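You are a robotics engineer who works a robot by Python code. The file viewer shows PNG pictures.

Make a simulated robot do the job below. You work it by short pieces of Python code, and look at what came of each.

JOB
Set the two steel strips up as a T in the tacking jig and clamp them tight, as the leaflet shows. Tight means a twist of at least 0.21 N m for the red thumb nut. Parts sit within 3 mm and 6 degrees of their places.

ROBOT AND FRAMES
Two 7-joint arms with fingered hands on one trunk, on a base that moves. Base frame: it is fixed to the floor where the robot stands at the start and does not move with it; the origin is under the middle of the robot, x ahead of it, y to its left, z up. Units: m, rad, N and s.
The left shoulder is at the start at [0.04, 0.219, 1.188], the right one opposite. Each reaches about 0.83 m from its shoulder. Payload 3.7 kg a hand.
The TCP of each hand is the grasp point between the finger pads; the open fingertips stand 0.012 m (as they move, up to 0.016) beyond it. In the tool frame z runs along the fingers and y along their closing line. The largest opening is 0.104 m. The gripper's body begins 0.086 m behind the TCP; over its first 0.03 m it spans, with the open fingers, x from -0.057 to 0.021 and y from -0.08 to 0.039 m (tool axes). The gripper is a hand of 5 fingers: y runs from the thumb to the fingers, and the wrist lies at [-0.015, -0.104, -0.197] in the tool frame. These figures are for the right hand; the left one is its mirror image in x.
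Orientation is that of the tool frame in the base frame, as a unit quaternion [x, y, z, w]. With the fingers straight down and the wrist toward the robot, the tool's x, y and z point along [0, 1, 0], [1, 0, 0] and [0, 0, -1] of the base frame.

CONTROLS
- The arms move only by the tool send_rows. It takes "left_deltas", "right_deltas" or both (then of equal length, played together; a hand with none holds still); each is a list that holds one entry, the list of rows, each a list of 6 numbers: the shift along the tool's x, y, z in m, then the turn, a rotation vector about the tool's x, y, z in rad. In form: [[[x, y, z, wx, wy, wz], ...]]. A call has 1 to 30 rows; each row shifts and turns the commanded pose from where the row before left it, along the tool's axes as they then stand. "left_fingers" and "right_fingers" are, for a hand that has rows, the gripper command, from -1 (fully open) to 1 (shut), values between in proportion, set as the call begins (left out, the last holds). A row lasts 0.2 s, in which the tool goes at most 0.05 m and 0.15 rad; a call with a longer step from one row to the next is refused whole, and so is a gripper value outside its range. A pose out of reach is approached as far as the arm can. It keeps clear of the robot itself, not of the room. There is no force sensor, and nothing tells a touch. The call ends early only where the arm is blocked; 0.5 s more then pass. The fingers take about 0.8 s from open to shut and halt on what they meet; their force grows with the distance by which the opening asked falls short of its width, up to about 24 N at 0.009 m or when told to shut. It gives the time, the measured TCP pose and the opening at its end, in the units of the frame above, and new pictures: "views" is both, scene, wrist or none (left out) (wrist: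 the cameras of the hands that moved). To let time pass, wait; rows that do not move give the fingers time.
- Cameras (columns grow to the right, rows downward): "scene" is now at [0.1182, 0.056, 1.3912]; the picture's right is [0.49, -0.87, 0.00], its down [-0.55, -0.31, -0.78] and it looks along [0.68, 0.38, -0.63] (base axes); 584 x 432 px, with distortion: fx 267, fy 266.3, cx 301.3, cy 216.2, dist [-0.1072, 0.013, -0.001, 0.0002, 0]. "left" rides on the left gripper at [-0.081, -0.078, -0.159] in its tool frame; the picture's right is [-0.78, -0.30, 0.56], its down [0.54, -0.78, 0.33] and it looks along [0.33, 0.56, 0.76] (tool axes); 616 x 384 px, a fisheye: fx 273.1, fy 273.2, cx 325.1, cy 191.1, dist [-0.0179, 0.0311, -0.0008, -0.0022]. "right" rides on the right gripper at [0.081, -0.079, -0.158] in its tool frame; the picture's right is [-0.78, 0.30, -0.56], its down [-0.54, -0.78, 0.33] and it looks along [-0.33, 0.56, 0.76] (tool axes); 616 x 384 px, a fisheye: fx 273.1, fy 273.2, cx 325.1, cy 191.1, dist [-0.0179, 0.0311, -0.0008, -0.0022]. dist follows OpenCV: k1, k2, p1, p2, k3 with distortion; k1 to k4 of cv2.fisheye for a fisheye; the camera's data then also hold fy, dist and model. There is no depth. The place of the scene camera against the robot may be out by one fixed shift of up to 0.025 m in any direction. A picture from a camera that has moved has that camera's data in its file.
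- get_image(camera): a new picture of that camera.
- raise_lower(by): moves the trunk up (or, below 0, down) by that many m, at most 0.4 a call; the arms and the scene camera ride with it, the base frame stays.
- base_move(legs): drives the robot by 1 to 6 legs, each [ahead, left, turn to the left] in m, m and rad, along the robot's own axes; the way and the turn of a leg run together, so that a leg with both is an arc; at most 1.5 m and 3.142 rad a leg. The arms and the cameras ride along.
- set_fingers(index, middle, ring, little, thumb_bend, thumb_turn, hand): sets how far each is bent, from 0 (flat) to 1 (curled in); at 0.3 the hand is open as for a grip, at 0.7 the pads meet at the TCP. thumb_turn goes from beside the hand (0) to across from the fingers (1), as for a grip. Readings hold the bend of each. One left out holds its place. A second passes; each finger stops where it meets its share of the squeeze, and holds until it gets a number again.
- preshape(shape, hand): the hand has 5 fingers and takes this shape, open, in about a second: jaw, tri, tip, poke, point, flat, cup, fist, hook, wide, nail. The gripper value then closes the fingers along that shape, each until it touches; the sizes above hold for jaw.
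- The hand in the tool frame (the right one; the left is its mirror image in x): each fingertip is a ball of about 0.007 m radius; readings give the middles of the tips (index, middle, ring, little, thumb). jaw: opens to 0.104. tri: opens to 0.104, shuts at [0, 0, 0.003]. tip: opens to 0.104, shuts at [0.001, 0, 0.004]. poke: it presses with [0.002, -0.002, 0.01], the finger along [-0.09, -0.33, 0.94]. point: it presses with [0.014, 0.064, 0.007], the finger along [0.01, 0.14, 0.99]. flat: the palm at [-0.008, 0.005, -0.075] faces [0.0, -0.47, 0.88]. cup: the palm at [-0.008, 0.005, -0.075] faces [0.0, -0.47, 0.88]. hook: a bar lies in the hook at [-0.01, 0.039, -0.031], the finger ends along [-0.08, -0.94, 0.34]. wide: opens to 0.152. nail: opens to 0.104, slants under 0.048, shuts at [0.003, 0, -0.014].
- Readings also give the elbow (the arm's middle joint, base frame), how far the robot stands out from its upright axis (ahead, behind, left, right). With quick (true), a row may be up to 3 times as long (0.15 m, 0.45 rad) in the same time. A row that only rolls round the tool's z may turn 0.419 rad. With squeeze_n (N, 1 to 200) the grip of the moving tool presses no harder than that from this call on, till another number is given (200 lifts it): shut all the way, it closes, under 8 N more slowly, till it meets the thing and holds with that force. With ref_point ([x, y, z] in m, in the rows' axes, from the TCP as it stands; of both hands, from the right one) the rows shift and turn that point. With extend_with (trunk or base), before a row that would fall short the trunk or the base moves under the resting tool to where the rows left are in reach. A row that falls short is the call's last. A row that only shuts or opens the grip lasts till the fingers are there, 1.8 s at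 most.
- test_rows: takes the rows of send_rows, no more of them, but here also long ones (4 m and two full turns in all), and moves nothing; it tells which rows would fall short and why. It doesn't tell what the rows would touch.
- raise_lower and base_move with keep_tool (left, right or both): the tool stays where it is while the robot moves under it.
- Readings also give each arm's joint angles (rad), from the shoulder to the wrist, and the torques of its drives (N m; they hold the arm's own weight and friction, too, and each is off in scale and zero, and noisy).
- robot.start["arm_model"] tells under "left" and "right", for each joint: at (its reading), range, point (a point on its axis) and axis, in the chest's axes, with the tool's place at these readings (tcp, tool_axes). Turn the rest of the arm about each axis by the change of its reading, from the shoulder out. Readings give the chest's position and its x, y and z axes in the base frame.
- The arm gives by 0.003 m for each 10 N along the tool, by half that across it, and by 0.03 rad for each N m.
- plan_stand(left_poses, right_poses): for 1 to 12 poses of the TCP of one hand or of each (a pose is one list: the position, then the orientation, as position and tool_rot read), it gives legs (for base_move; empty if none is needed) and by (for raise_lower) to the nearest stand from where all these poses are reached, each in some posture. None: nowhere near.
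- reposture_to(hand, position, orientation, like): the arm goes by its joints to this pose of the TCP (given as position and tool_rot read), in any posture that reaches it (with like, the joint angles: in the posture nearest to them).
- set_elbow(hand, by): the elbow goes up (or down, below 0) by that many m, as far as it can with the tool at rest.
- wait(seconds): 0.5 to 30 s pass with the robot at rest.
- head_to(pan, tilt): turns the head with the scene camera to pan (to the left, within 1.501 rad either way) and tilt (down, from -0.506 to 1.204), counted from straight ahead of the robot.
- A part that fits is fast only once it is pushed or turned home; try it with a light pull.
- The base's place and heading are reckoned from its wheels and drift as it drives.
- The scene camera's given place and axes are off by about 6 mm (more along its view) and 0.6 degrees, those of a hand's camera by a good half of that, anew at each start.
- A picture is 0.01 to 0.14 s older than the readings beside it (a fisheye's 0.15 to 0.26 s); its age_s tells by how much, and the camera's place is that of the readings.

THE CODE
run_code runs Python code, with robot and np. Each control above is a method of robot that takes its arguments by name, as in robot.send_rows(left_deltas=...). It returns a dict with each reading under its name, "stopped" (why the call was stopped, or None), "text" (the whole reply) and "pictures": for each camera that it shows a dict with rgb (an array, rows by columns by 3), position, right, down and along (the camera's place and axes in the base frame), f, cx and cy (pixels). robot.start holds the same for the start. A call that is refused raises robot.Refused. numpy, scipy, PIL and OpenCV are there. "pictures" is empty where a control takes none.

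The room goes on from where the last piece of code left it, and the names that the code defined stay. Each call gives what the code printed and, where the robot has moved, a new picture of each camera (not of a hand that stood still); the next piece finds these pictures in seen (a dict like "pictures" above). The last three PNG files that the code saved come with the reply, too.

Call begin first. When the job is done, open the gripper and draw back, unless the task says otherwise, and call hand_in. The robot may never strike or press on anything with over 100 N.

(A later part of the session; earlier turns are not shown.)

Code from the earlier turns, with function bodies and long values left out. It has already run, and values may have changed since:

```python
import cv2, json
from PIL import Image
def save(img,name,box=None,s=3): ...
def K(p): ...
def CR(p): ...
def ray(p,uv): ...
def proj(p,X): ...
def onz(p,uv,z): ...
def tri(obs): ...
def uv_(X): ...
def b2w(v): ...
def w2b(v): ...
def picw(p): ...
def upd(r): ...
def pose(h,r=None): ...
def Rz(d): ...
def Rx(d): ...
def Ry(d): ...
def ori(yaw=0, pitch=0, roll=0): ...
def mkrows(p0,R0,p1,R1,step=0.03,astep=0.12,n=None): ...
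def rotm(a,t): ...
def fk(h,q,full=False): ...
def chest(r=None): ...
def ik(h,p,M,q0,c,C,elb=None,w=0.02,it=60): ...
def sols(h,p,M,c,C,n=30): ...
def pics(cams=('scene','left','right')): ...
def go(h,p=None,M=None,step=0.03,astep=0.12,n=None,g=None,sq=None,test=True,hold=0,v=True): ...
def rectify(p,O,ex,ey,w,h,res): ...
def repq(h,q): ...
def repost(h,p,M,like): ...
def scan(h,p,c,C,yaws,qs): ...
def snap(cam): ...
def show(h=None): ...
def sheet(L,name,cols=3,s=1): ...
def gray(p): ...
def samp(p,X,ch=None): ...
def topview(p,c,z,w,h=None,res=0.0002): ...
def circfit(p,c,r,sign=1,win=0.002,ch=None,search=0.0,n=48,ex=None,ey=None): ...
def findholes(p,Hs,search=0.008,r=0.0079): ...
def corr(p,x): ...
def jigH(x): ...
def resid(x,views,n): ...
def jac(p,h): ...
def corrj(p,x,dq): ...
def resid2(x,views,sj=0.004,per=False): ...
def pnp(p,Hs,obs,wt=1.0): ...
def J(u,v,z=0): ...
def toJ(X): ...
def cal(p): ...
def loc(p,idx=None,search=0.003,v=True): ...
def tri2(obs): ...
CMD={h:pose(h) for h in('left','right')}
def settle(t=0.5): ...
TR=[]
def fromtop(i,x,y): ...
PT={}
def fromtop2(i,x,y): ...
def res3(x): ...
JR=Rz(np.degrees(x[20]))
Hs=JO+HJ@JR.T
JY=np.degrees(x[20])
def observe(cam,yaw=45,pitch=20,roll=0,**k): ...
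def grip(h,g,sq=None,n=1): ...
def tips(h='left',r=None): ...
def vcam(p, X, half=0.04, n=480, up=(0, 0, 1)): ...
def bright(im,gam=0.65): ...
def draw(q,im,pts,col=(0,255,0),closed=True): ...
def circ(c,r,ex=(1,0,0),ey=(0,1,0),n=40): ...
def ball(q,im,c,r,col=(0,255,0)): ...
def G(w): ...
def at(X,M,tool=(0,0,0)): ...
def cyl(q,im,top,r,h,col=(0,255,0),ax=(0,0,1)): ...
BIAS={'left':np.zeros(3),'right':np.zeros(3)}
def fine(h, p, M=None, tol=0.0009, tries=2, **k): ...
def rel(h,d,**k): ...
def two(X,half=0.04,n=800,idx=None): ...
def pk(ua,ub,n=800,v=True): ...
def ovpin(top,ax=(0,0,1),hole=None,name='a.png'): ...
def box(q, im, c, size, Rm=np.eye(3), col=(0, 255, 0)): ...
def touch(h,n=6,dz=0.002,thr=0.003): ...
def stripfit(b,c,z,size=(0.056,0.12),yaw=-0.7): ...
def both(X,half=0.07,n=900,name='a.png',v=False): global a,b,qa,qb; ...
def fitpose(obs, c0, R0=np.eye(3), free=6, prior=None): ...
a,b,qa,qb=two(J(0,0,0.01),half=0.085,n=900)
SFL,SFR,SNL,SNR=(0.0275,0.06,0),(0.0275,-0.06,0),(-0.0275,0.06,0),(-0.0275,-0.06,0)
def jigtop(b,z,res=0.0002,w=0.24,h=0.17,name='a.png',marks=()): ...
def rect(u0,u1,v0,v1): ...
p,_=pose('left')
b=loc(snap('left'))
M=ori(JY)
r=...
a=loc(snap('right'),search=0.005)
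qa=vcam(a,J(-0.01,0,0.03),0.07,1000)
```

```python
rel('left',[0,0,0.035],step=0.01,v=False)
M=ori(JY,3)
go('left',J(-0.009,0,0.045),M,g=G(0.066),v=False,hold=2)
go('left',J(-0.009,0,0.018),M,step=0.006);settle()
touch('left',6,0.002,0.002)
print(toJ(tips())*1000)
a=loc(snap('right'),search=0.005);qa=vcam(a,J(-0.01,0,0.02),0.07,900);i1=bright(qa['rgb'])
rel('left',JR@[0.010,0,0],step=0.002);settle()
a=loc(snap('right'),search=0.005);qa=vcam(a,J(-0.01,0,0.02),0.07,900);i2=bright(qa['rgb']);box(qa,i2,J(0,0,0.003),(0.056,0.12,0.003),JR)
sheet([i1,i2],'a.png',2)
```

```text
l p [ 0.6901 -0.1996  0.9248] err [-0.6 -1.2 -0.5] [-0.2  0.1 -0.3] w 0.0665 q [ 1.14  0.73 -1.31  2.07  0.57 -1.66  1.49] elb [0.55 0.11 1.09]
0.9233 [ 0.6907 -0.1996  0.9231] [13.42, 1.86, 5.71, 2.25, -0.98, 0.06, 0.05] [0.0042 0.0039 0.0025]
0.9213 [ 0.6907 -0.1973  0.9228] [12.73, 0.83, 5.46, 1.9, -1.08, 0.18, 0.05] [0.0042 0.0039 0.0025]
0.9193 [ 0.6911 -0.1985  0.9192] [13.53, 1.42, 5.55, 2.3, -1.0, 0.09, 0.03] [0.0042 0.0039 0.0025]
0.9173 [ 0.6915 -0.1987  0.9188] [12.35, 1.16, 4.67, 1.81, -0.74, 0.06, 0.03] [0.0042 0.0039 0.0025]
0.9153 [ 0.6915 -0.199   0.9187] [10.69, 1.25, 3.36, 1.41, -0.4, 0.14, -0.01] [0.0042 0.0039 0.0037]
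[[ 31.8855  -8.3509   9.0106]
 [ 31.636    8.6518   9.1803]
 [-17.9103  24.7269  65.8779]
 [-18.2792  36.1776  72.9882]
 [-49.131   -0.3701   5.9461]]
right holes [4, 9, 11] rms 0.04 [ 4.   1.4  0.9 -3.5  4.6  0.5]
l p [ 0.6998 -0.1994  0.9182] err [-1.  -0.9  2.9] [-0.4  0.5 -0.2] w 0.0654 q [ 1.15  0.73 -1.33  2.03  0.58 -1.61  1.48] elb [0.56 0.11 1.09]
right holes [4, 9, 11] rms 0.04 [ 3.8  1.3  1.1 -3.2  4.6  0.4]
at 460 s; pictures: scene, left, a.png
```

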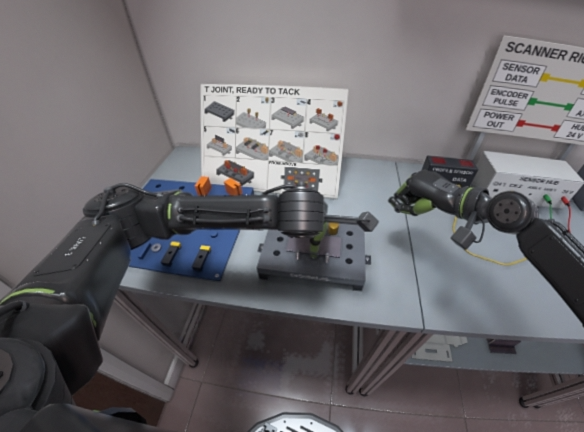

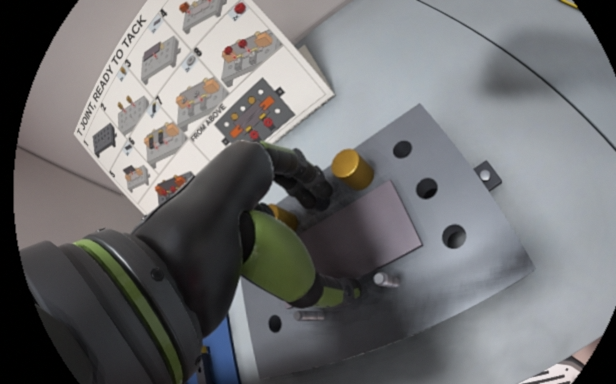

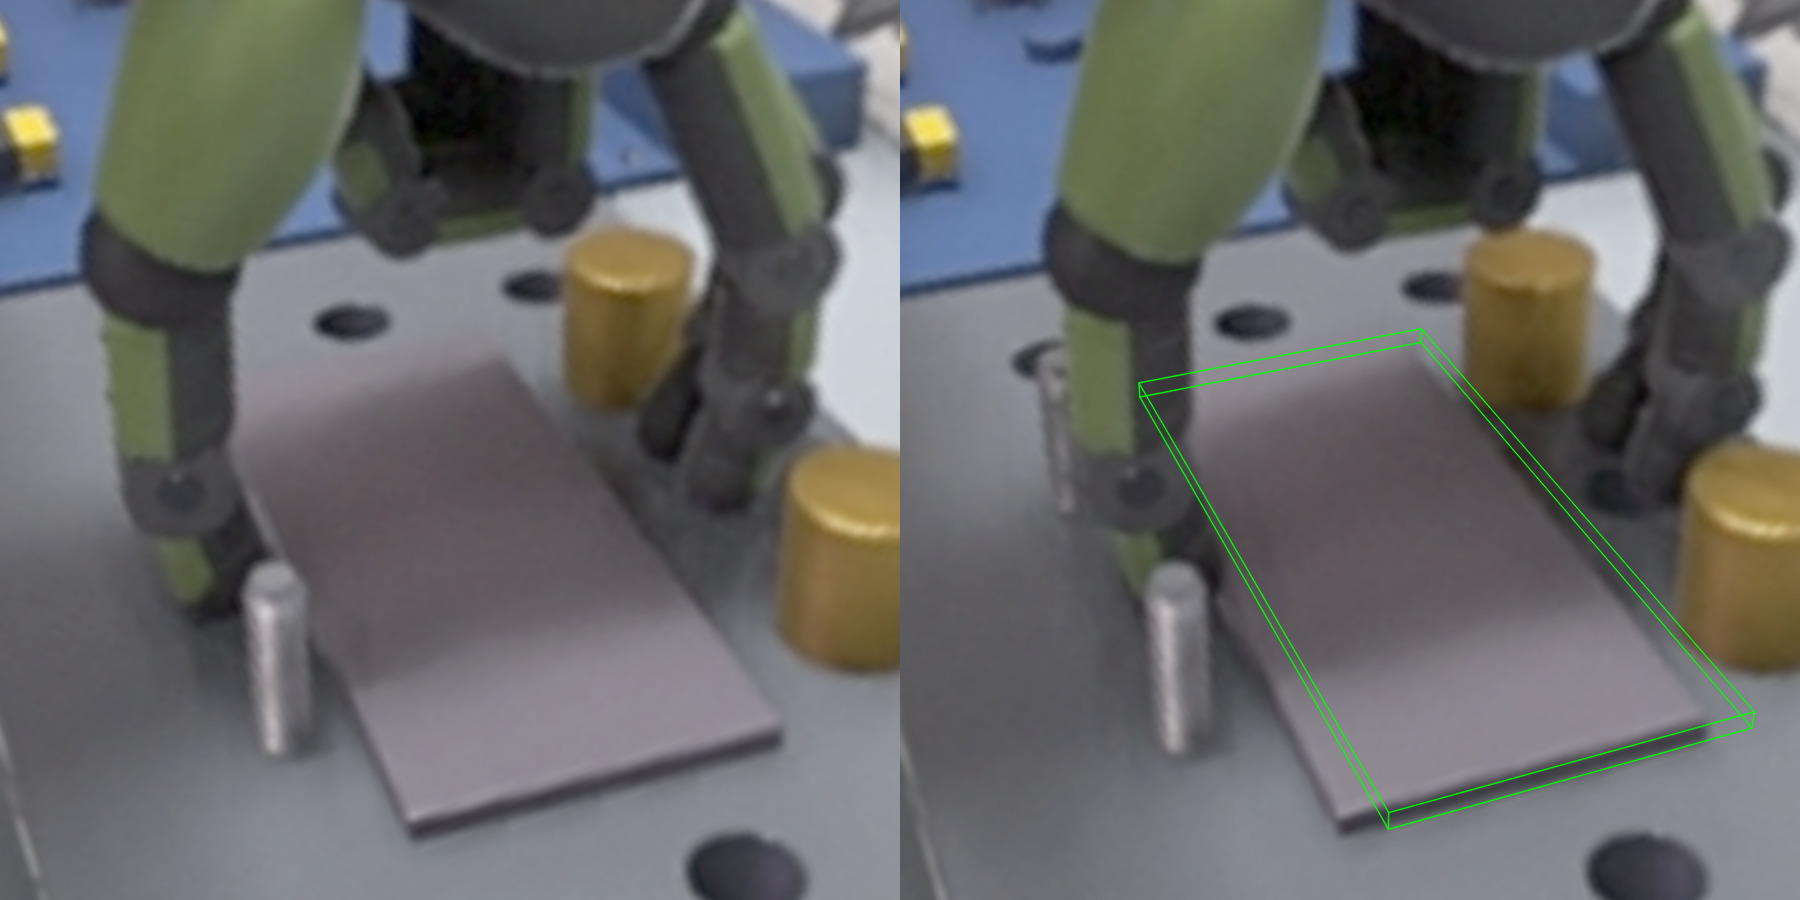

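```python
rel('left',JR@[0.0085,0,0.0005],step=0.0015);settle();show('left')
a=loc(snap('right'),search=0.005);qa=vcam(a,J(-0.01,0,0.02),0.07,900);i2=bright(qa['rgb']);box(qa,i2,J(0,0,0.003),(0.056,0.12,0.003),JR)
Image.fromarray(i2).save('b.png')
rel('left',JR@[-0.005,0,0.004],step=0.002,v=False);rel('left',[0,0,0.05],step=0.01,v=False)
go('left',J(0.05,0.02,0.08),ori(-40),g=G(0.02));settle()
b=loc(snap('left'));jigtop(b,0.003,marks=[rect(-0.028,0.028,-0.06,0.06)]);
```

```text
l p [ 0.707  -0.1997  0.9188] err [-2.2 -1.1  3. ] [-0.4  0.6 -0.4] w 0.0655 q [ 1.15  0.73 -1.32  2.    0.58 -1.59  1.46] elb [0.56 0.11 1.09]
l p [ 0.7074 -0.1997  0.9187] err [-1.8 -1.2  2.9] [-0.4  0.6 -0.4] w 0.0655 q [ 1.15  0.73 -1.32  2.    0.59 -1.59  1.46] elb [0.56 0.11 1.09]
right holes [4, 9, 11] rms 0.03 [ 3.8  1.4  1.2 -3.8  4.5  0.8]
l p [ 0.7497 -0.1802  0.9867] err [-0.2 -1.3 -0.6] [-0.1 -0.1  0.1] w 0.0205 q [ 1.26  0.91 -1.18  1.83  1.12 -1.18  0.5 ] elb [0.54 0.16 1.13]
left holes [0, 2, 4, 5, 9, 10, 11] rms 0.03 [ 0.2 -0.9  0.2 -0.3  0.7 -0.3]
at 467 s; pictures: scene, left, b.png, a.png
```

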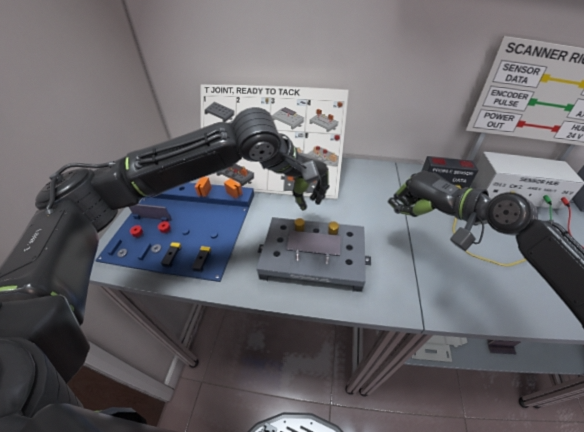

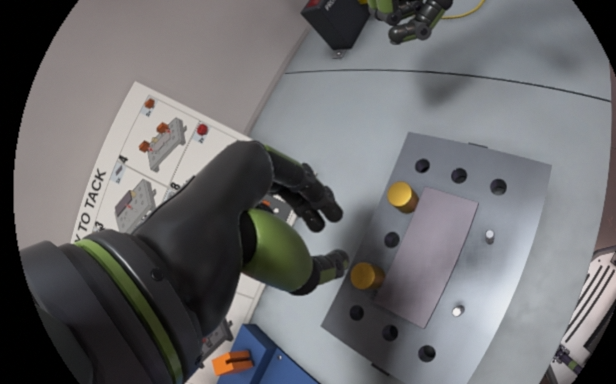

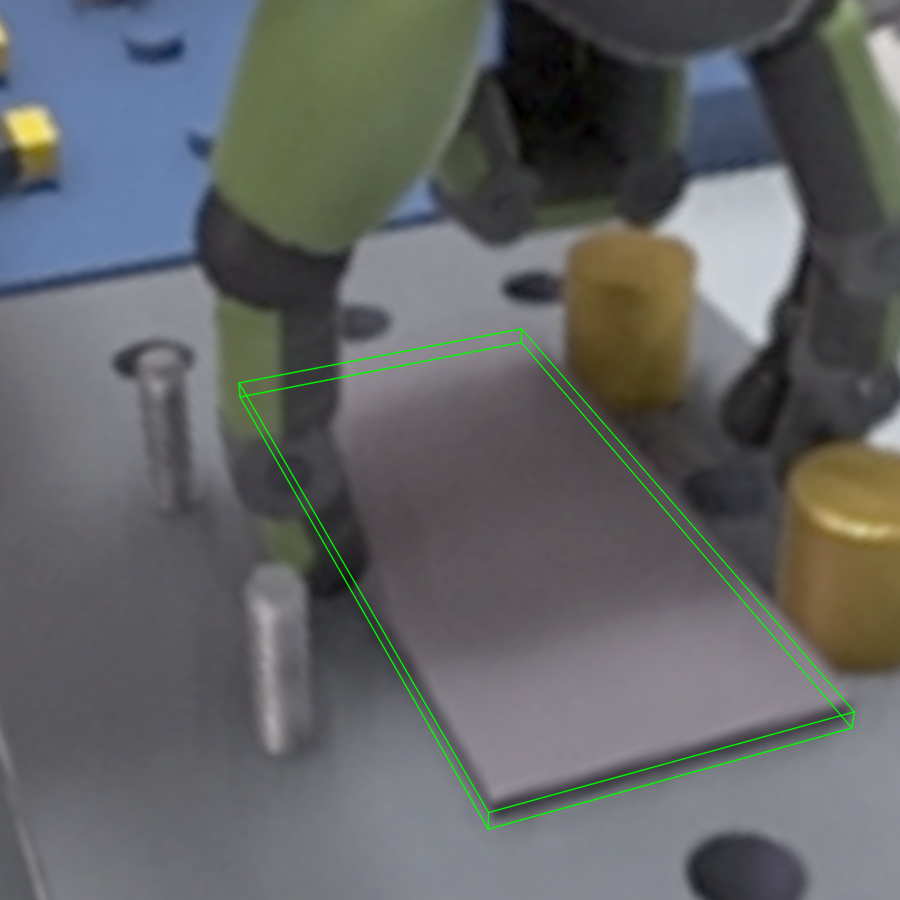

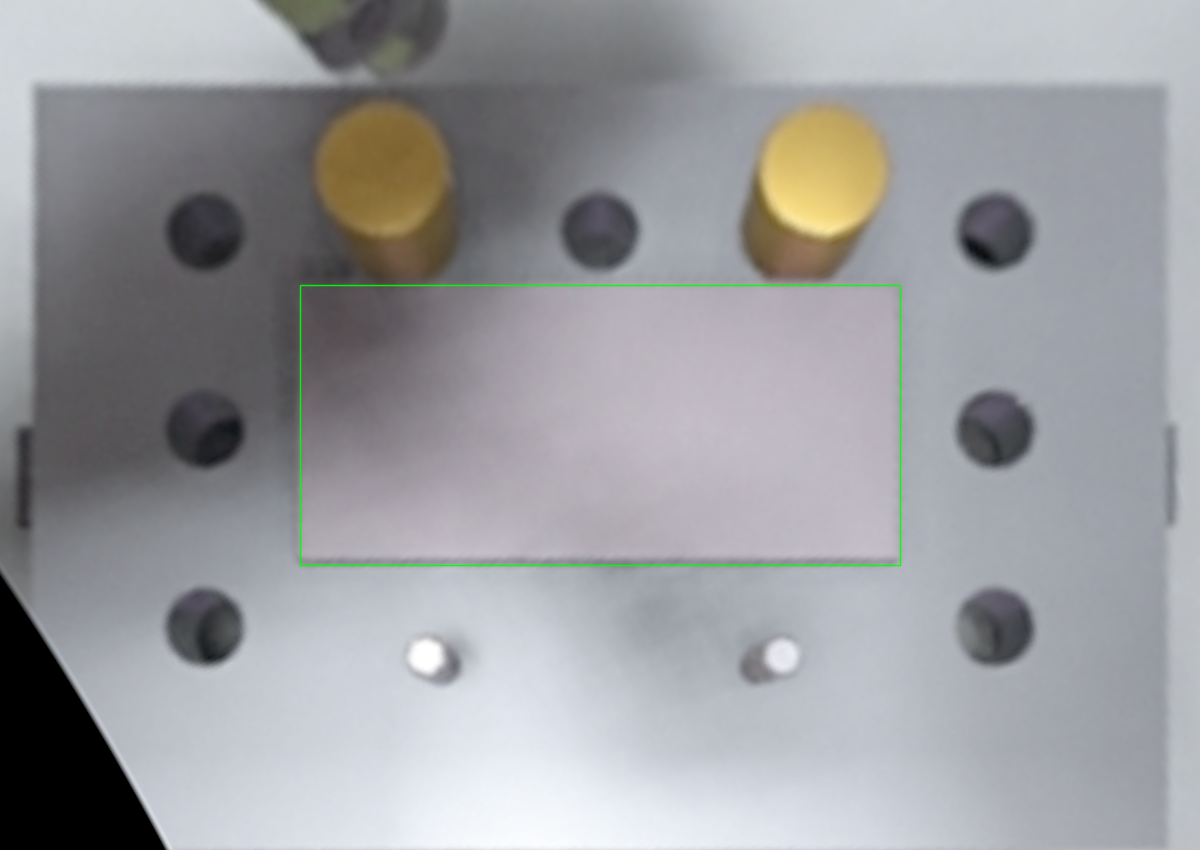

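```python
Lq=[cal(q) for q in TR]
print('leaflet TL',tri([(Lq[0],(191,33)),(Lq[1],(205,29)),(Lq[4],(110,184)),(Lq[6],(212,64))]))
print('leaflet BL',onz(Lq[2],(1687-1232,155),0.864),'BR',onz(Lq[0],(538,32),0.864))
O1=np.mean([PT[k] for k in('o1FL','o1FR','o1NL','o1NR')],0);O2=np.mean([PT[k] for k in('o2FL','o2FR','o2NL','o2NR')],0);print(O1,O2)
M=ori(-90.7)
go('left',[0.78,-0.05,1.02],ori(-70),g=G(0.044),v=False)
go('left',[0.82,0.055,0.99],M)
BIAS['left']=np.zeros(3)
fine('left',at(O1+[-0.003,0,0.025],M),M,step=0.01)
b=cal(snap('left'));q=vcam(b,O1,0.06,900);im=bright(q['rgb']);box(q,im,O1,(0.046,0.024,0.04),Rz(-0.7));Image.fromarray(im).save('a.png')
```

```text
leaflet TL (array([1.0544, 0.1691, 1.1269]), [[-0.6, -0.6], [0.0, -0.2], [0.6, -1.1], [-0.3, 1.2]])
leaflet BL [0.9206 0.1695 0.864 ] BR [ 0.9087 -0.2509  0.864 ]
[0.8589 0.0549 0.9303] [0.86   0.1346 0.9296]
l p [0.8199 0.056  0.9884] err [-0.1  1.  -1.6] [-0.2  0.  -0. ] w 0.0431 q [ 1.32  0.93 -1.    0.79  1.86 -1.64 -1.43] elb [0.54 0.16 1.15]
NOT SENT left hand would fall short: row 6 (row 6: joint 4 at its end (1 is at the shoulder); short by 0.007 m and 0.0 rad; no clear posture reaches the last pose from here; it does with the base 0.1 m ahead and 0.0 to the left; it does with the tool turned by [0.244, -0.105, 0.0] rad about the base axes; with extend_with the robot looks for a place from which the rows are in reach)
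left fingertips at the
at 470 s; pictures: scene, left, a.png
```

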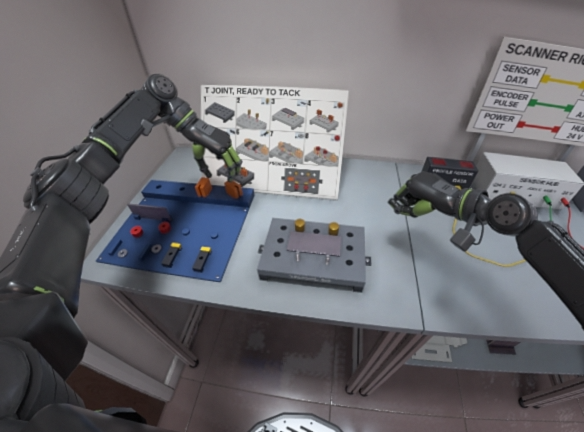

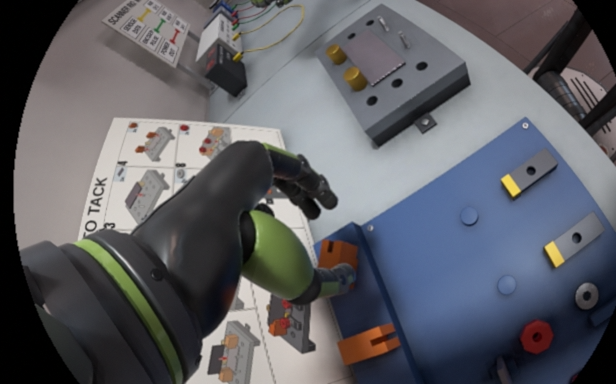

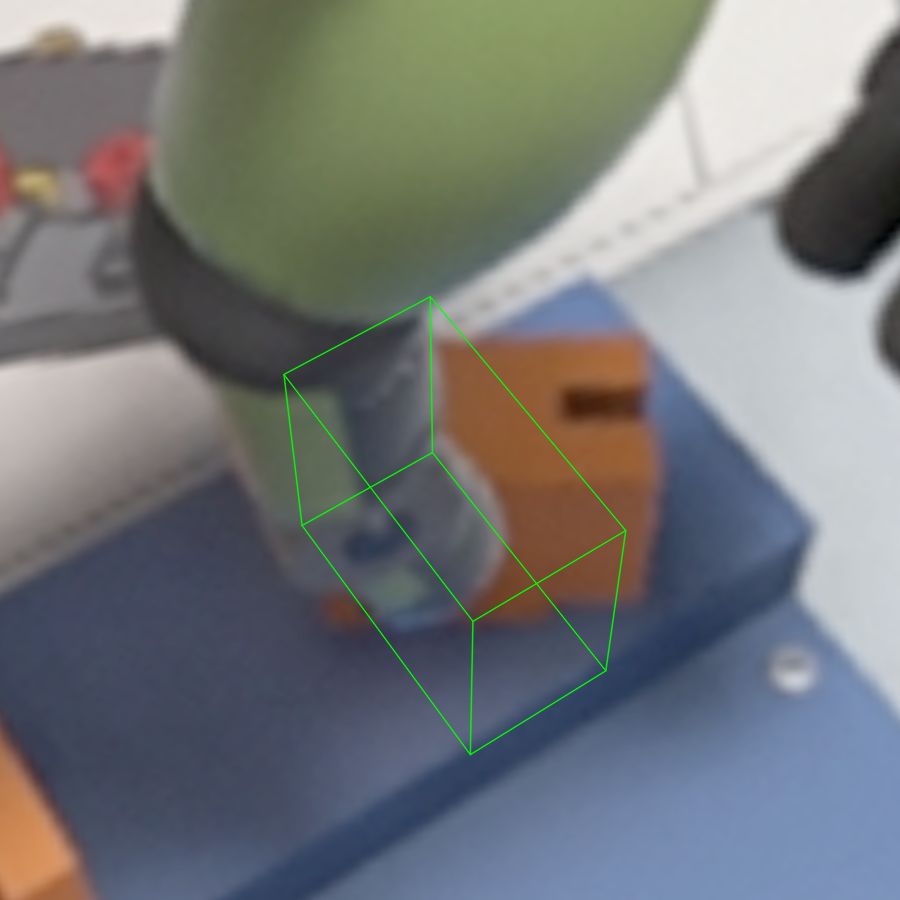

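```python
M=ori(-35)
go('left',[0.855,0.07,0.985],M);settle()
b=cal(snap('left'))
tv=topview(b,(0.86,0.07),0.930,0.2,0.12,0.0002);Image.fromarray(bright(tv)).save('a.png')
```

```text
l p [0.855  0.0687 0.9834] err [-0.  -1.3 -1.6] [ 0.  0. -0.] w 0.0431 q [ 1.18  1.16 -1.03  1.25  1.55 -1.08 -0.31] elb [0.5  0.22 1.15]
at 473 s; pictures: scene, left, a.png
```

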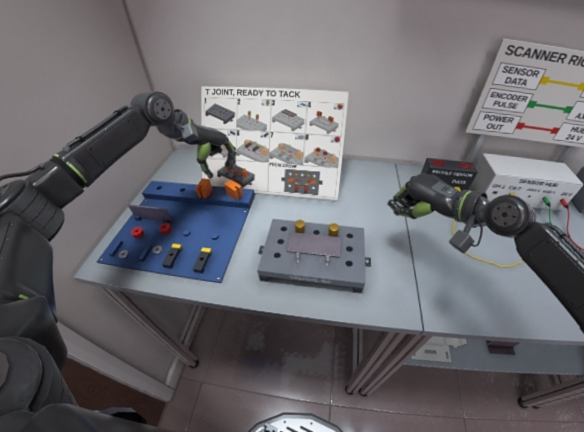

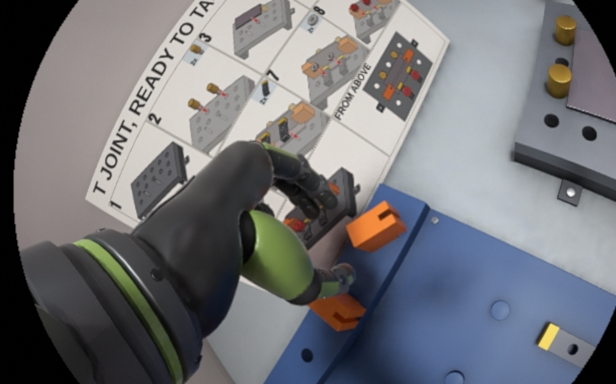

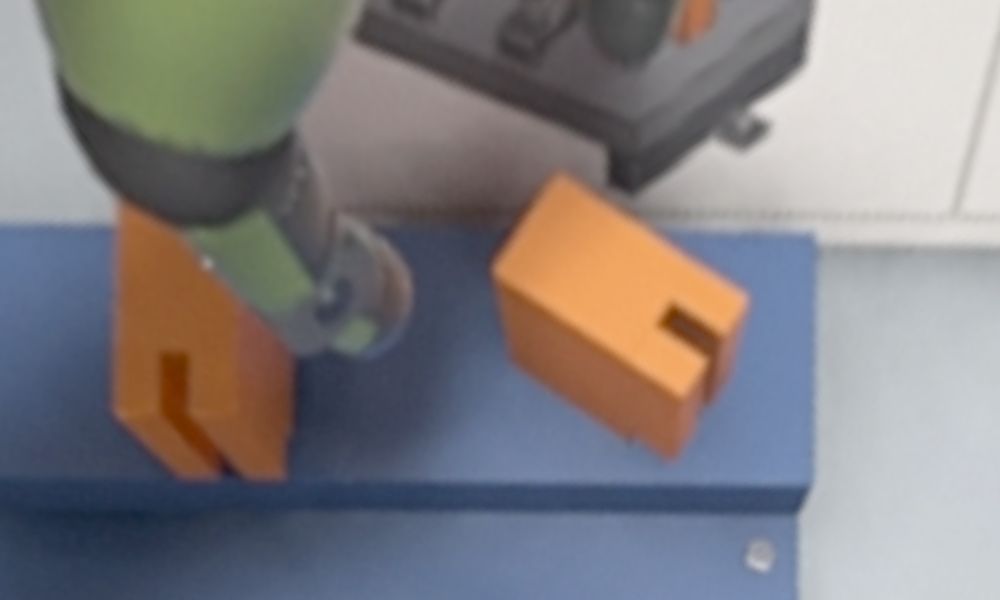

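```python
PC=np.array([0.8632,0.0458,0.930]);ang=56.4;nose=Rz(ang)@[-1,0,0]
M=ori(ang-90);p,_=pose('left')
T=PC-nose*0.002-M@[0,0.0005,0]
d=T-p;d[2]=0.95-p[2];rel('left',d,step=0.01,M=M) if False else go('left',CMD['left'][0]+d,M,step=0.01)
settle();b=cal(snap('left'));q=vcam(b,PC,0.05,800);i1=bright(q['rgb']);box(q,i1,PC,(0.046,0.024,0.04),Rz(ang))
p,_=pose('left');d=T-p;d[2]=0.916-p[2];print(d);rel('left',d,step=0.008);settle()
r=grip('left',1,sq=16);r=settle();print(np.array(r['left_fingertips'])[[0,1,4]],r['left_grip_width']);show('left')
b=cal(snap('left'));q=vcam(b,PC,0.05,800);i2=bright(q['rgb']);box(q,i2,PC,(0.046,0.024,0.04),Rz(ang))
sheet([i1,i2],'a.png',2)
```

```text
l p [0.8638 0.0475 0.9493] err [ 0.7 -1.3 -1. ] [-0.2  0.2  0.1] w 0.0431 q [ 1.16  1.11 -1.06  1.24  1.5  -1.01 -0.24] elb [0.5  0.21 1.13]
[-0.0001  0.0002 -0.0337]
l p [0.8634 0.0476 0.9162] err [ 0.3 -1.5 -0.4] [-0.3  0.2  0.1] w 0.0431 q [ 1.09  1.09 -1.06  1.22  1.51 -0.94 -0.26] elb [0.5  0.21 1.12]
[[-0.0082  0.014   0.0039]
 [ 0.0094  0.0151  0.003 ]
 [ 0.0001 -0.0186  0.0027]] 0.0186
l p [0.8635 0.048  0.9162] err [ 0.4 -1.1 -0.4] [-0.3  0.2  0.1] w 0.0186 q [ 1.09  1.09 -1.06  1.22  1.51 -0.94 -0.26] elb [0.5  0.21 1.12]
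at 479 s; pictures: scene, left, a.png
```

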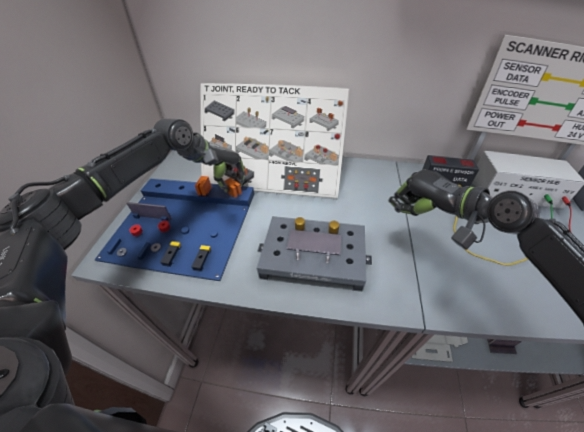

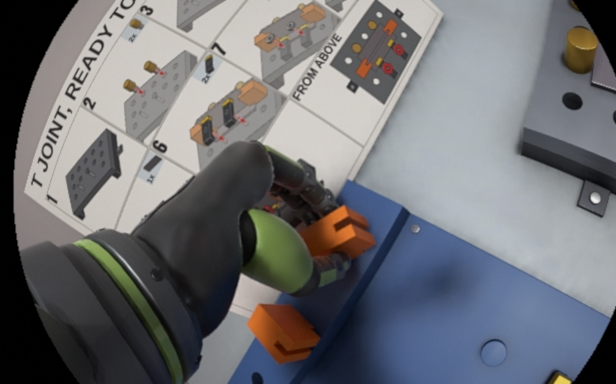

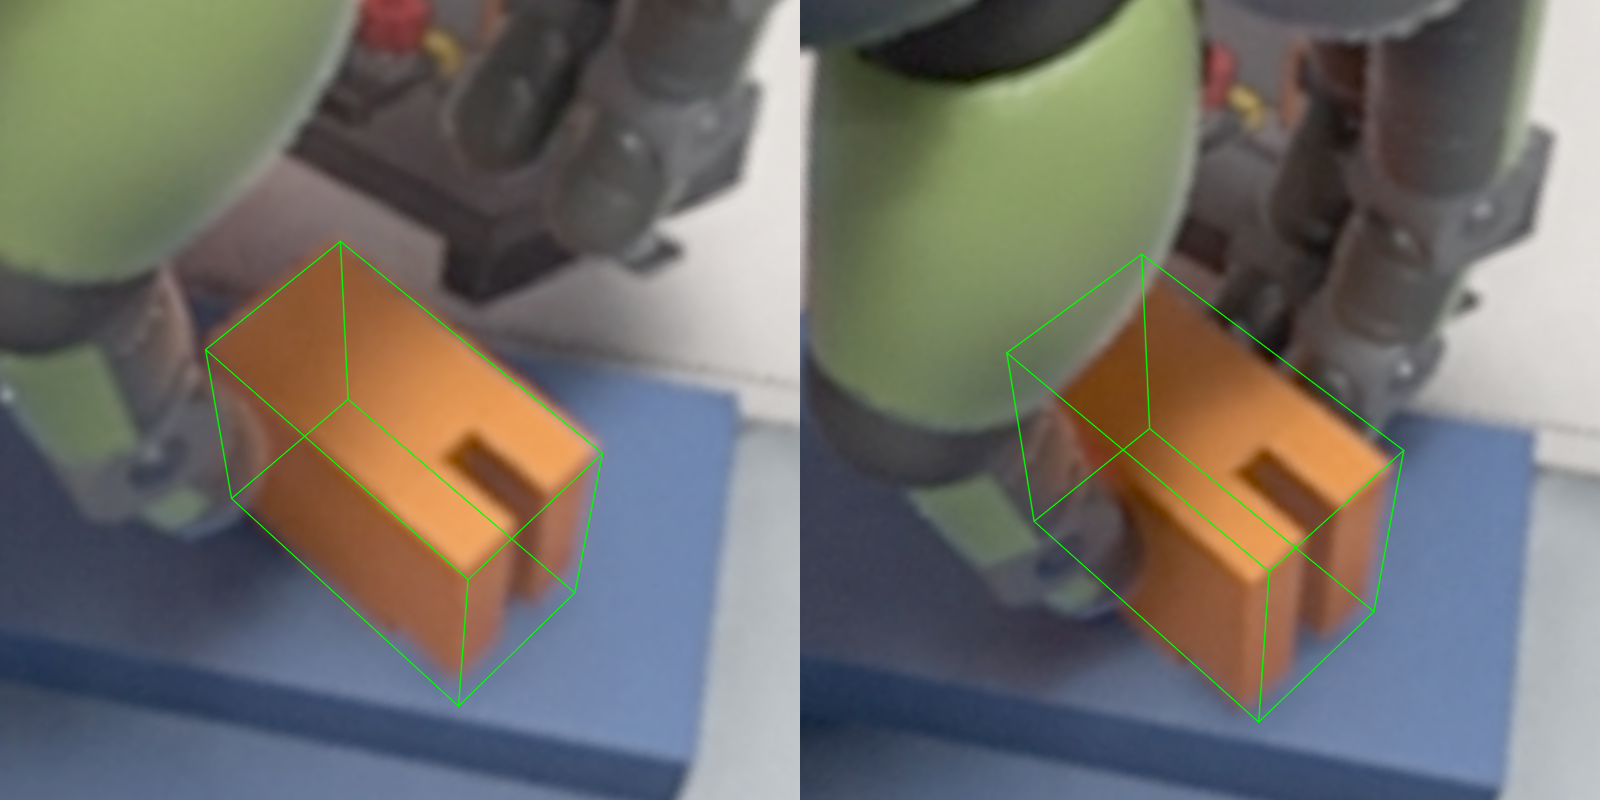

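```python
rel('left',[0,0,0.012],step=0.003);rel('left',[0,0,0.04],step=0.008);r=settle();print(r['left_grip_width'])
M=ori(JY)
go('left',[0.78,-0.03,1.0],ori(-15),v=False,step=0.02)
go('left',J(0,0.071,0.085),M,step=0.02,v=False)
go('left',J(0,0.071,0.056),M,step=0.008);r=settle()
a,b,qa,qb=two(J(0,0.07,0.035),half=0.055,n=900)
sheet([bright(qa['rgb']),bright(qb['rgb'])],'a.png',2)
```

```text
l p [0.8627 0.048  0.9287] err [-0.4 -1.1  0.1] [-0.3  0.2  0.1] w 0.0184 q [ 1.11  1.1  -1.06  1.23  1.5  -0.96 -0.26] elb [0.5  0.21 1.13]
l p [0.8638 0.0485 0.9675] err [ 0.7 -0.6 -1.1] [-0.3  0.2  0.1] w 0.0185 q [ 1.18  1.11 -1.03  1.25  1.49 -1.06 -0.23] elb [0.5  0.21 1.14]
0.0185
l p [ 0.6999 -0.129   0.9627] err [-0.5 -1.5 -0.6] [-0.1 -0.1 -0.1] w 0.0176 q [ 1.18  0.95 -1.19  2.14  0.77 -1.61  1.35] elb [0.53 0.17 1.12]
right holes [4, 9, 11] rms 0.04 [ 4.2  1.6  1.8 -3.4  5.1  0.2]
left holes [2, 4, 9, 10, 11] rms 0.03 [ 0.6 -0.2 -0.3  1.2  0.1 -1.9]
at 488 s; pictures: scene, left, a.png
```

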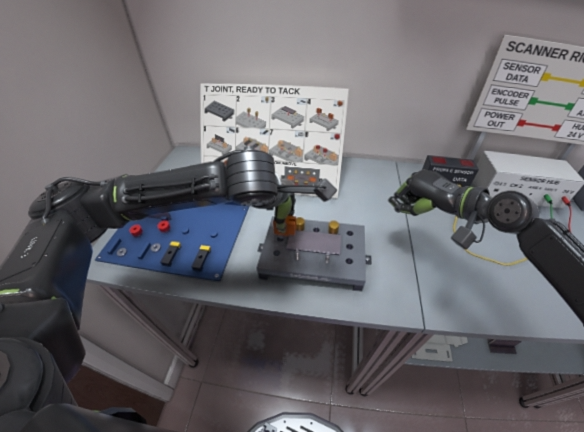

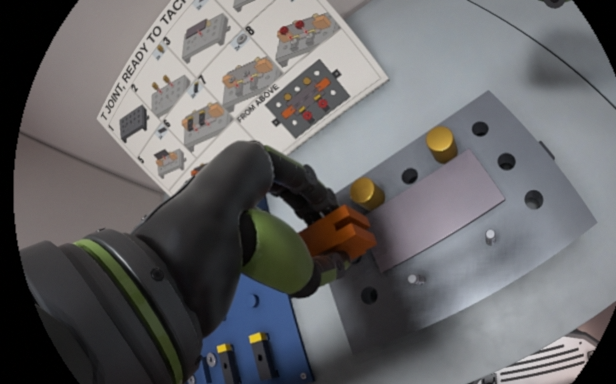

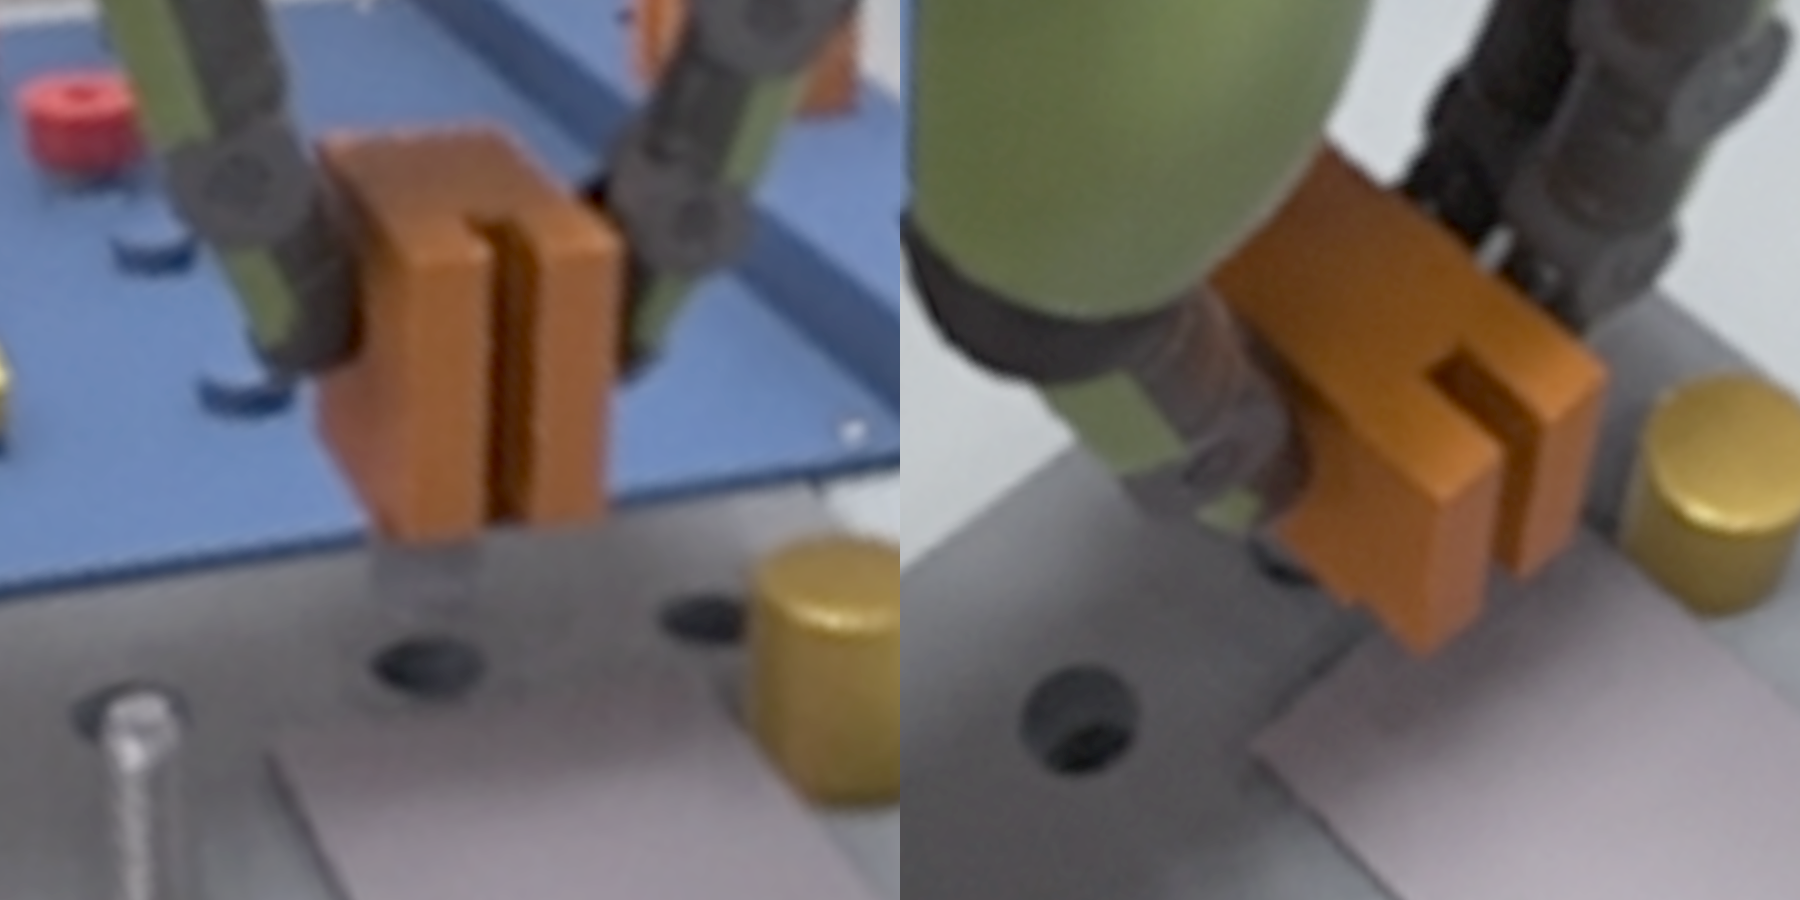

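```python
PM=dict(tnn=(-.012,-.034,.04),tnf=(.012,-.034,.04),tbn=(-.012,.012,.04),tbf=(.012,.012,.04),bnn=(-.012,-.034,.004),bnf=(.012,-.034,.004),bbn=(-.012,.012,0))
c,Rm=fitpose([(qa,(411,259),PM['tnn']),(qa,(620,244),PM['tnf']),(qa,(318,136),PM['tbn']),(qa,(510,124),PM['tbf']),(qa,(408,545),PM['bnn']),(qa,(605,520),PM['bnf']),(qa,(316,430),PM['bbn']),(qb,(540,499),PM['tnn']),(qb,(707,372),PM['tnf']),(qb,(524,657),PM['bnn'])],J(0,0.08,0.03),JR)
def drawpost(q,im,c,Rm):
    box(q,im,c+Rm@[0,-0.011,0.04],(0.024,0.046,0.04),Rm);cyl(q,im,c,0.0075,0.018,(255,255,0),Rm[:,2])
def ovpost(c,Rm,hole):
    ims=[]
    for q in(qa,qb):
        im=bright(q['rgb']);drawpost(q,im,c,Rm);draw(q,im,circ(Hs[hole],0.008),(0,255,255));ims.append(im)
    sheet(ims,'a.png',2)
ovpost(c,Rm,5)
```

```text
J pos [ 0.2 77.2 30.6] rot [-0.4  0.9 -3.2] res [-1.1 -3.8  1.7 -5.3 -1.1 -5.9 -4.2 -6.5 -0.6 10.8  4.7 14.6  2.5  0.8 -4.5 -2.6  4.3 -5.  -3.6  3.9]
at 488 s; pictures: a.png
```

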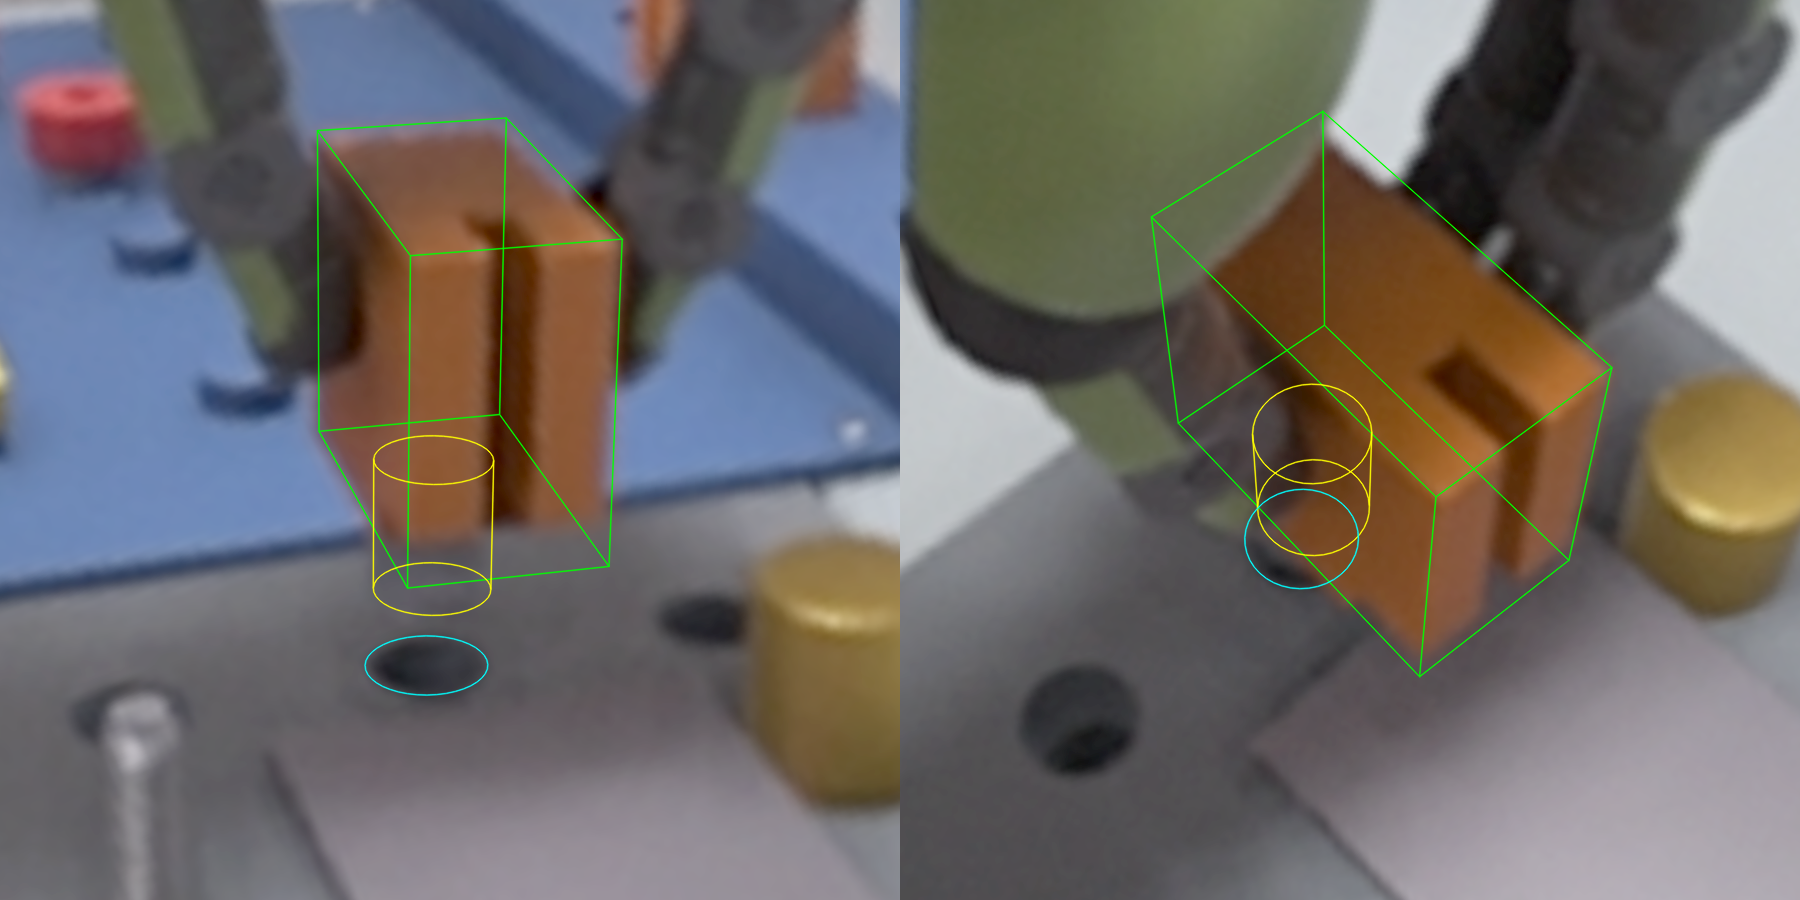

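```python
PM['bnn']=(-.012,-.034,.006);PM['bnf']=(.012,-.034,.006)
c,Rm=fitpose([(qa,(411,259),PM['tnn']),(qa,(620,244),PM['tnf']),(qa,(318,136),PM['tbn']),(qa,(510,124),PM['tbf']),(qa,(408,545),PM['bnn']),(qa,(605,520),PM['bnf']),(qa,(316,430),PM['bbn']),(qb,(540,499),PM['tnn']),(qb,(707,372),PM['tnf']),(qb,(524,657),PM['bnn'])],J(0,0.08,0.03),JR)
def movepart(c,Rm,c1,R1,h='left',**k):
    # move the hand so that the held part goes from (c,Rm) to (c1,R1)
    dR=R1@Rm.T;p=pose(h)[0];pn=c1+dR@(p-c)
    return go(h,CMD[h][0]+pn-p,dR@CMD[h][1],**k)
movepart(c,Rm,J(0,0.08,0.021),JR,step=0.003,astep=0.02);settle()
a,b,qa,qb=two(J(0,0.07,0.03),half=0.055,n=900)
ovpost(J(0,0.08,0.021),JR,5)
sheet([bright(qa['rgb']),bright(qb['rgb'])],'b.png',2)
```

```text
J pos [-0.1 77.  30.2] rot [-0.3  1.3 -3.3] res [-0.4 -0.   2.3 -0.2 -0.5 -2.7 -3.6 -2.  -1.9 -1.4  4.   3.9  1.   4.  -3.3  0.3  5.1 -1.  -3.4 -0.5]
l p [ 0.7017 -0.1266  0.9548] err [ 1.3 -1.9  0.8] [ 0.3  0.2 -0.4] w 0.0178 q [ 1.15  0.94 -1.2   2.14  0.71 -1.64  1.4 ] elb [0.53 0.17 1.11]
right holes [2, 4, 9, 11] rms 0.05 [ 4.6  1.7  1.8 -2.9  3.8 -0.3]
left holes [2, 4, 9, 10, 11] rms 0.04 [ 0.7  1.2 -0.3 -2.4 -0.4 -2.5]
at 489 s; pictures: scene, left, a.png, b.png
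```

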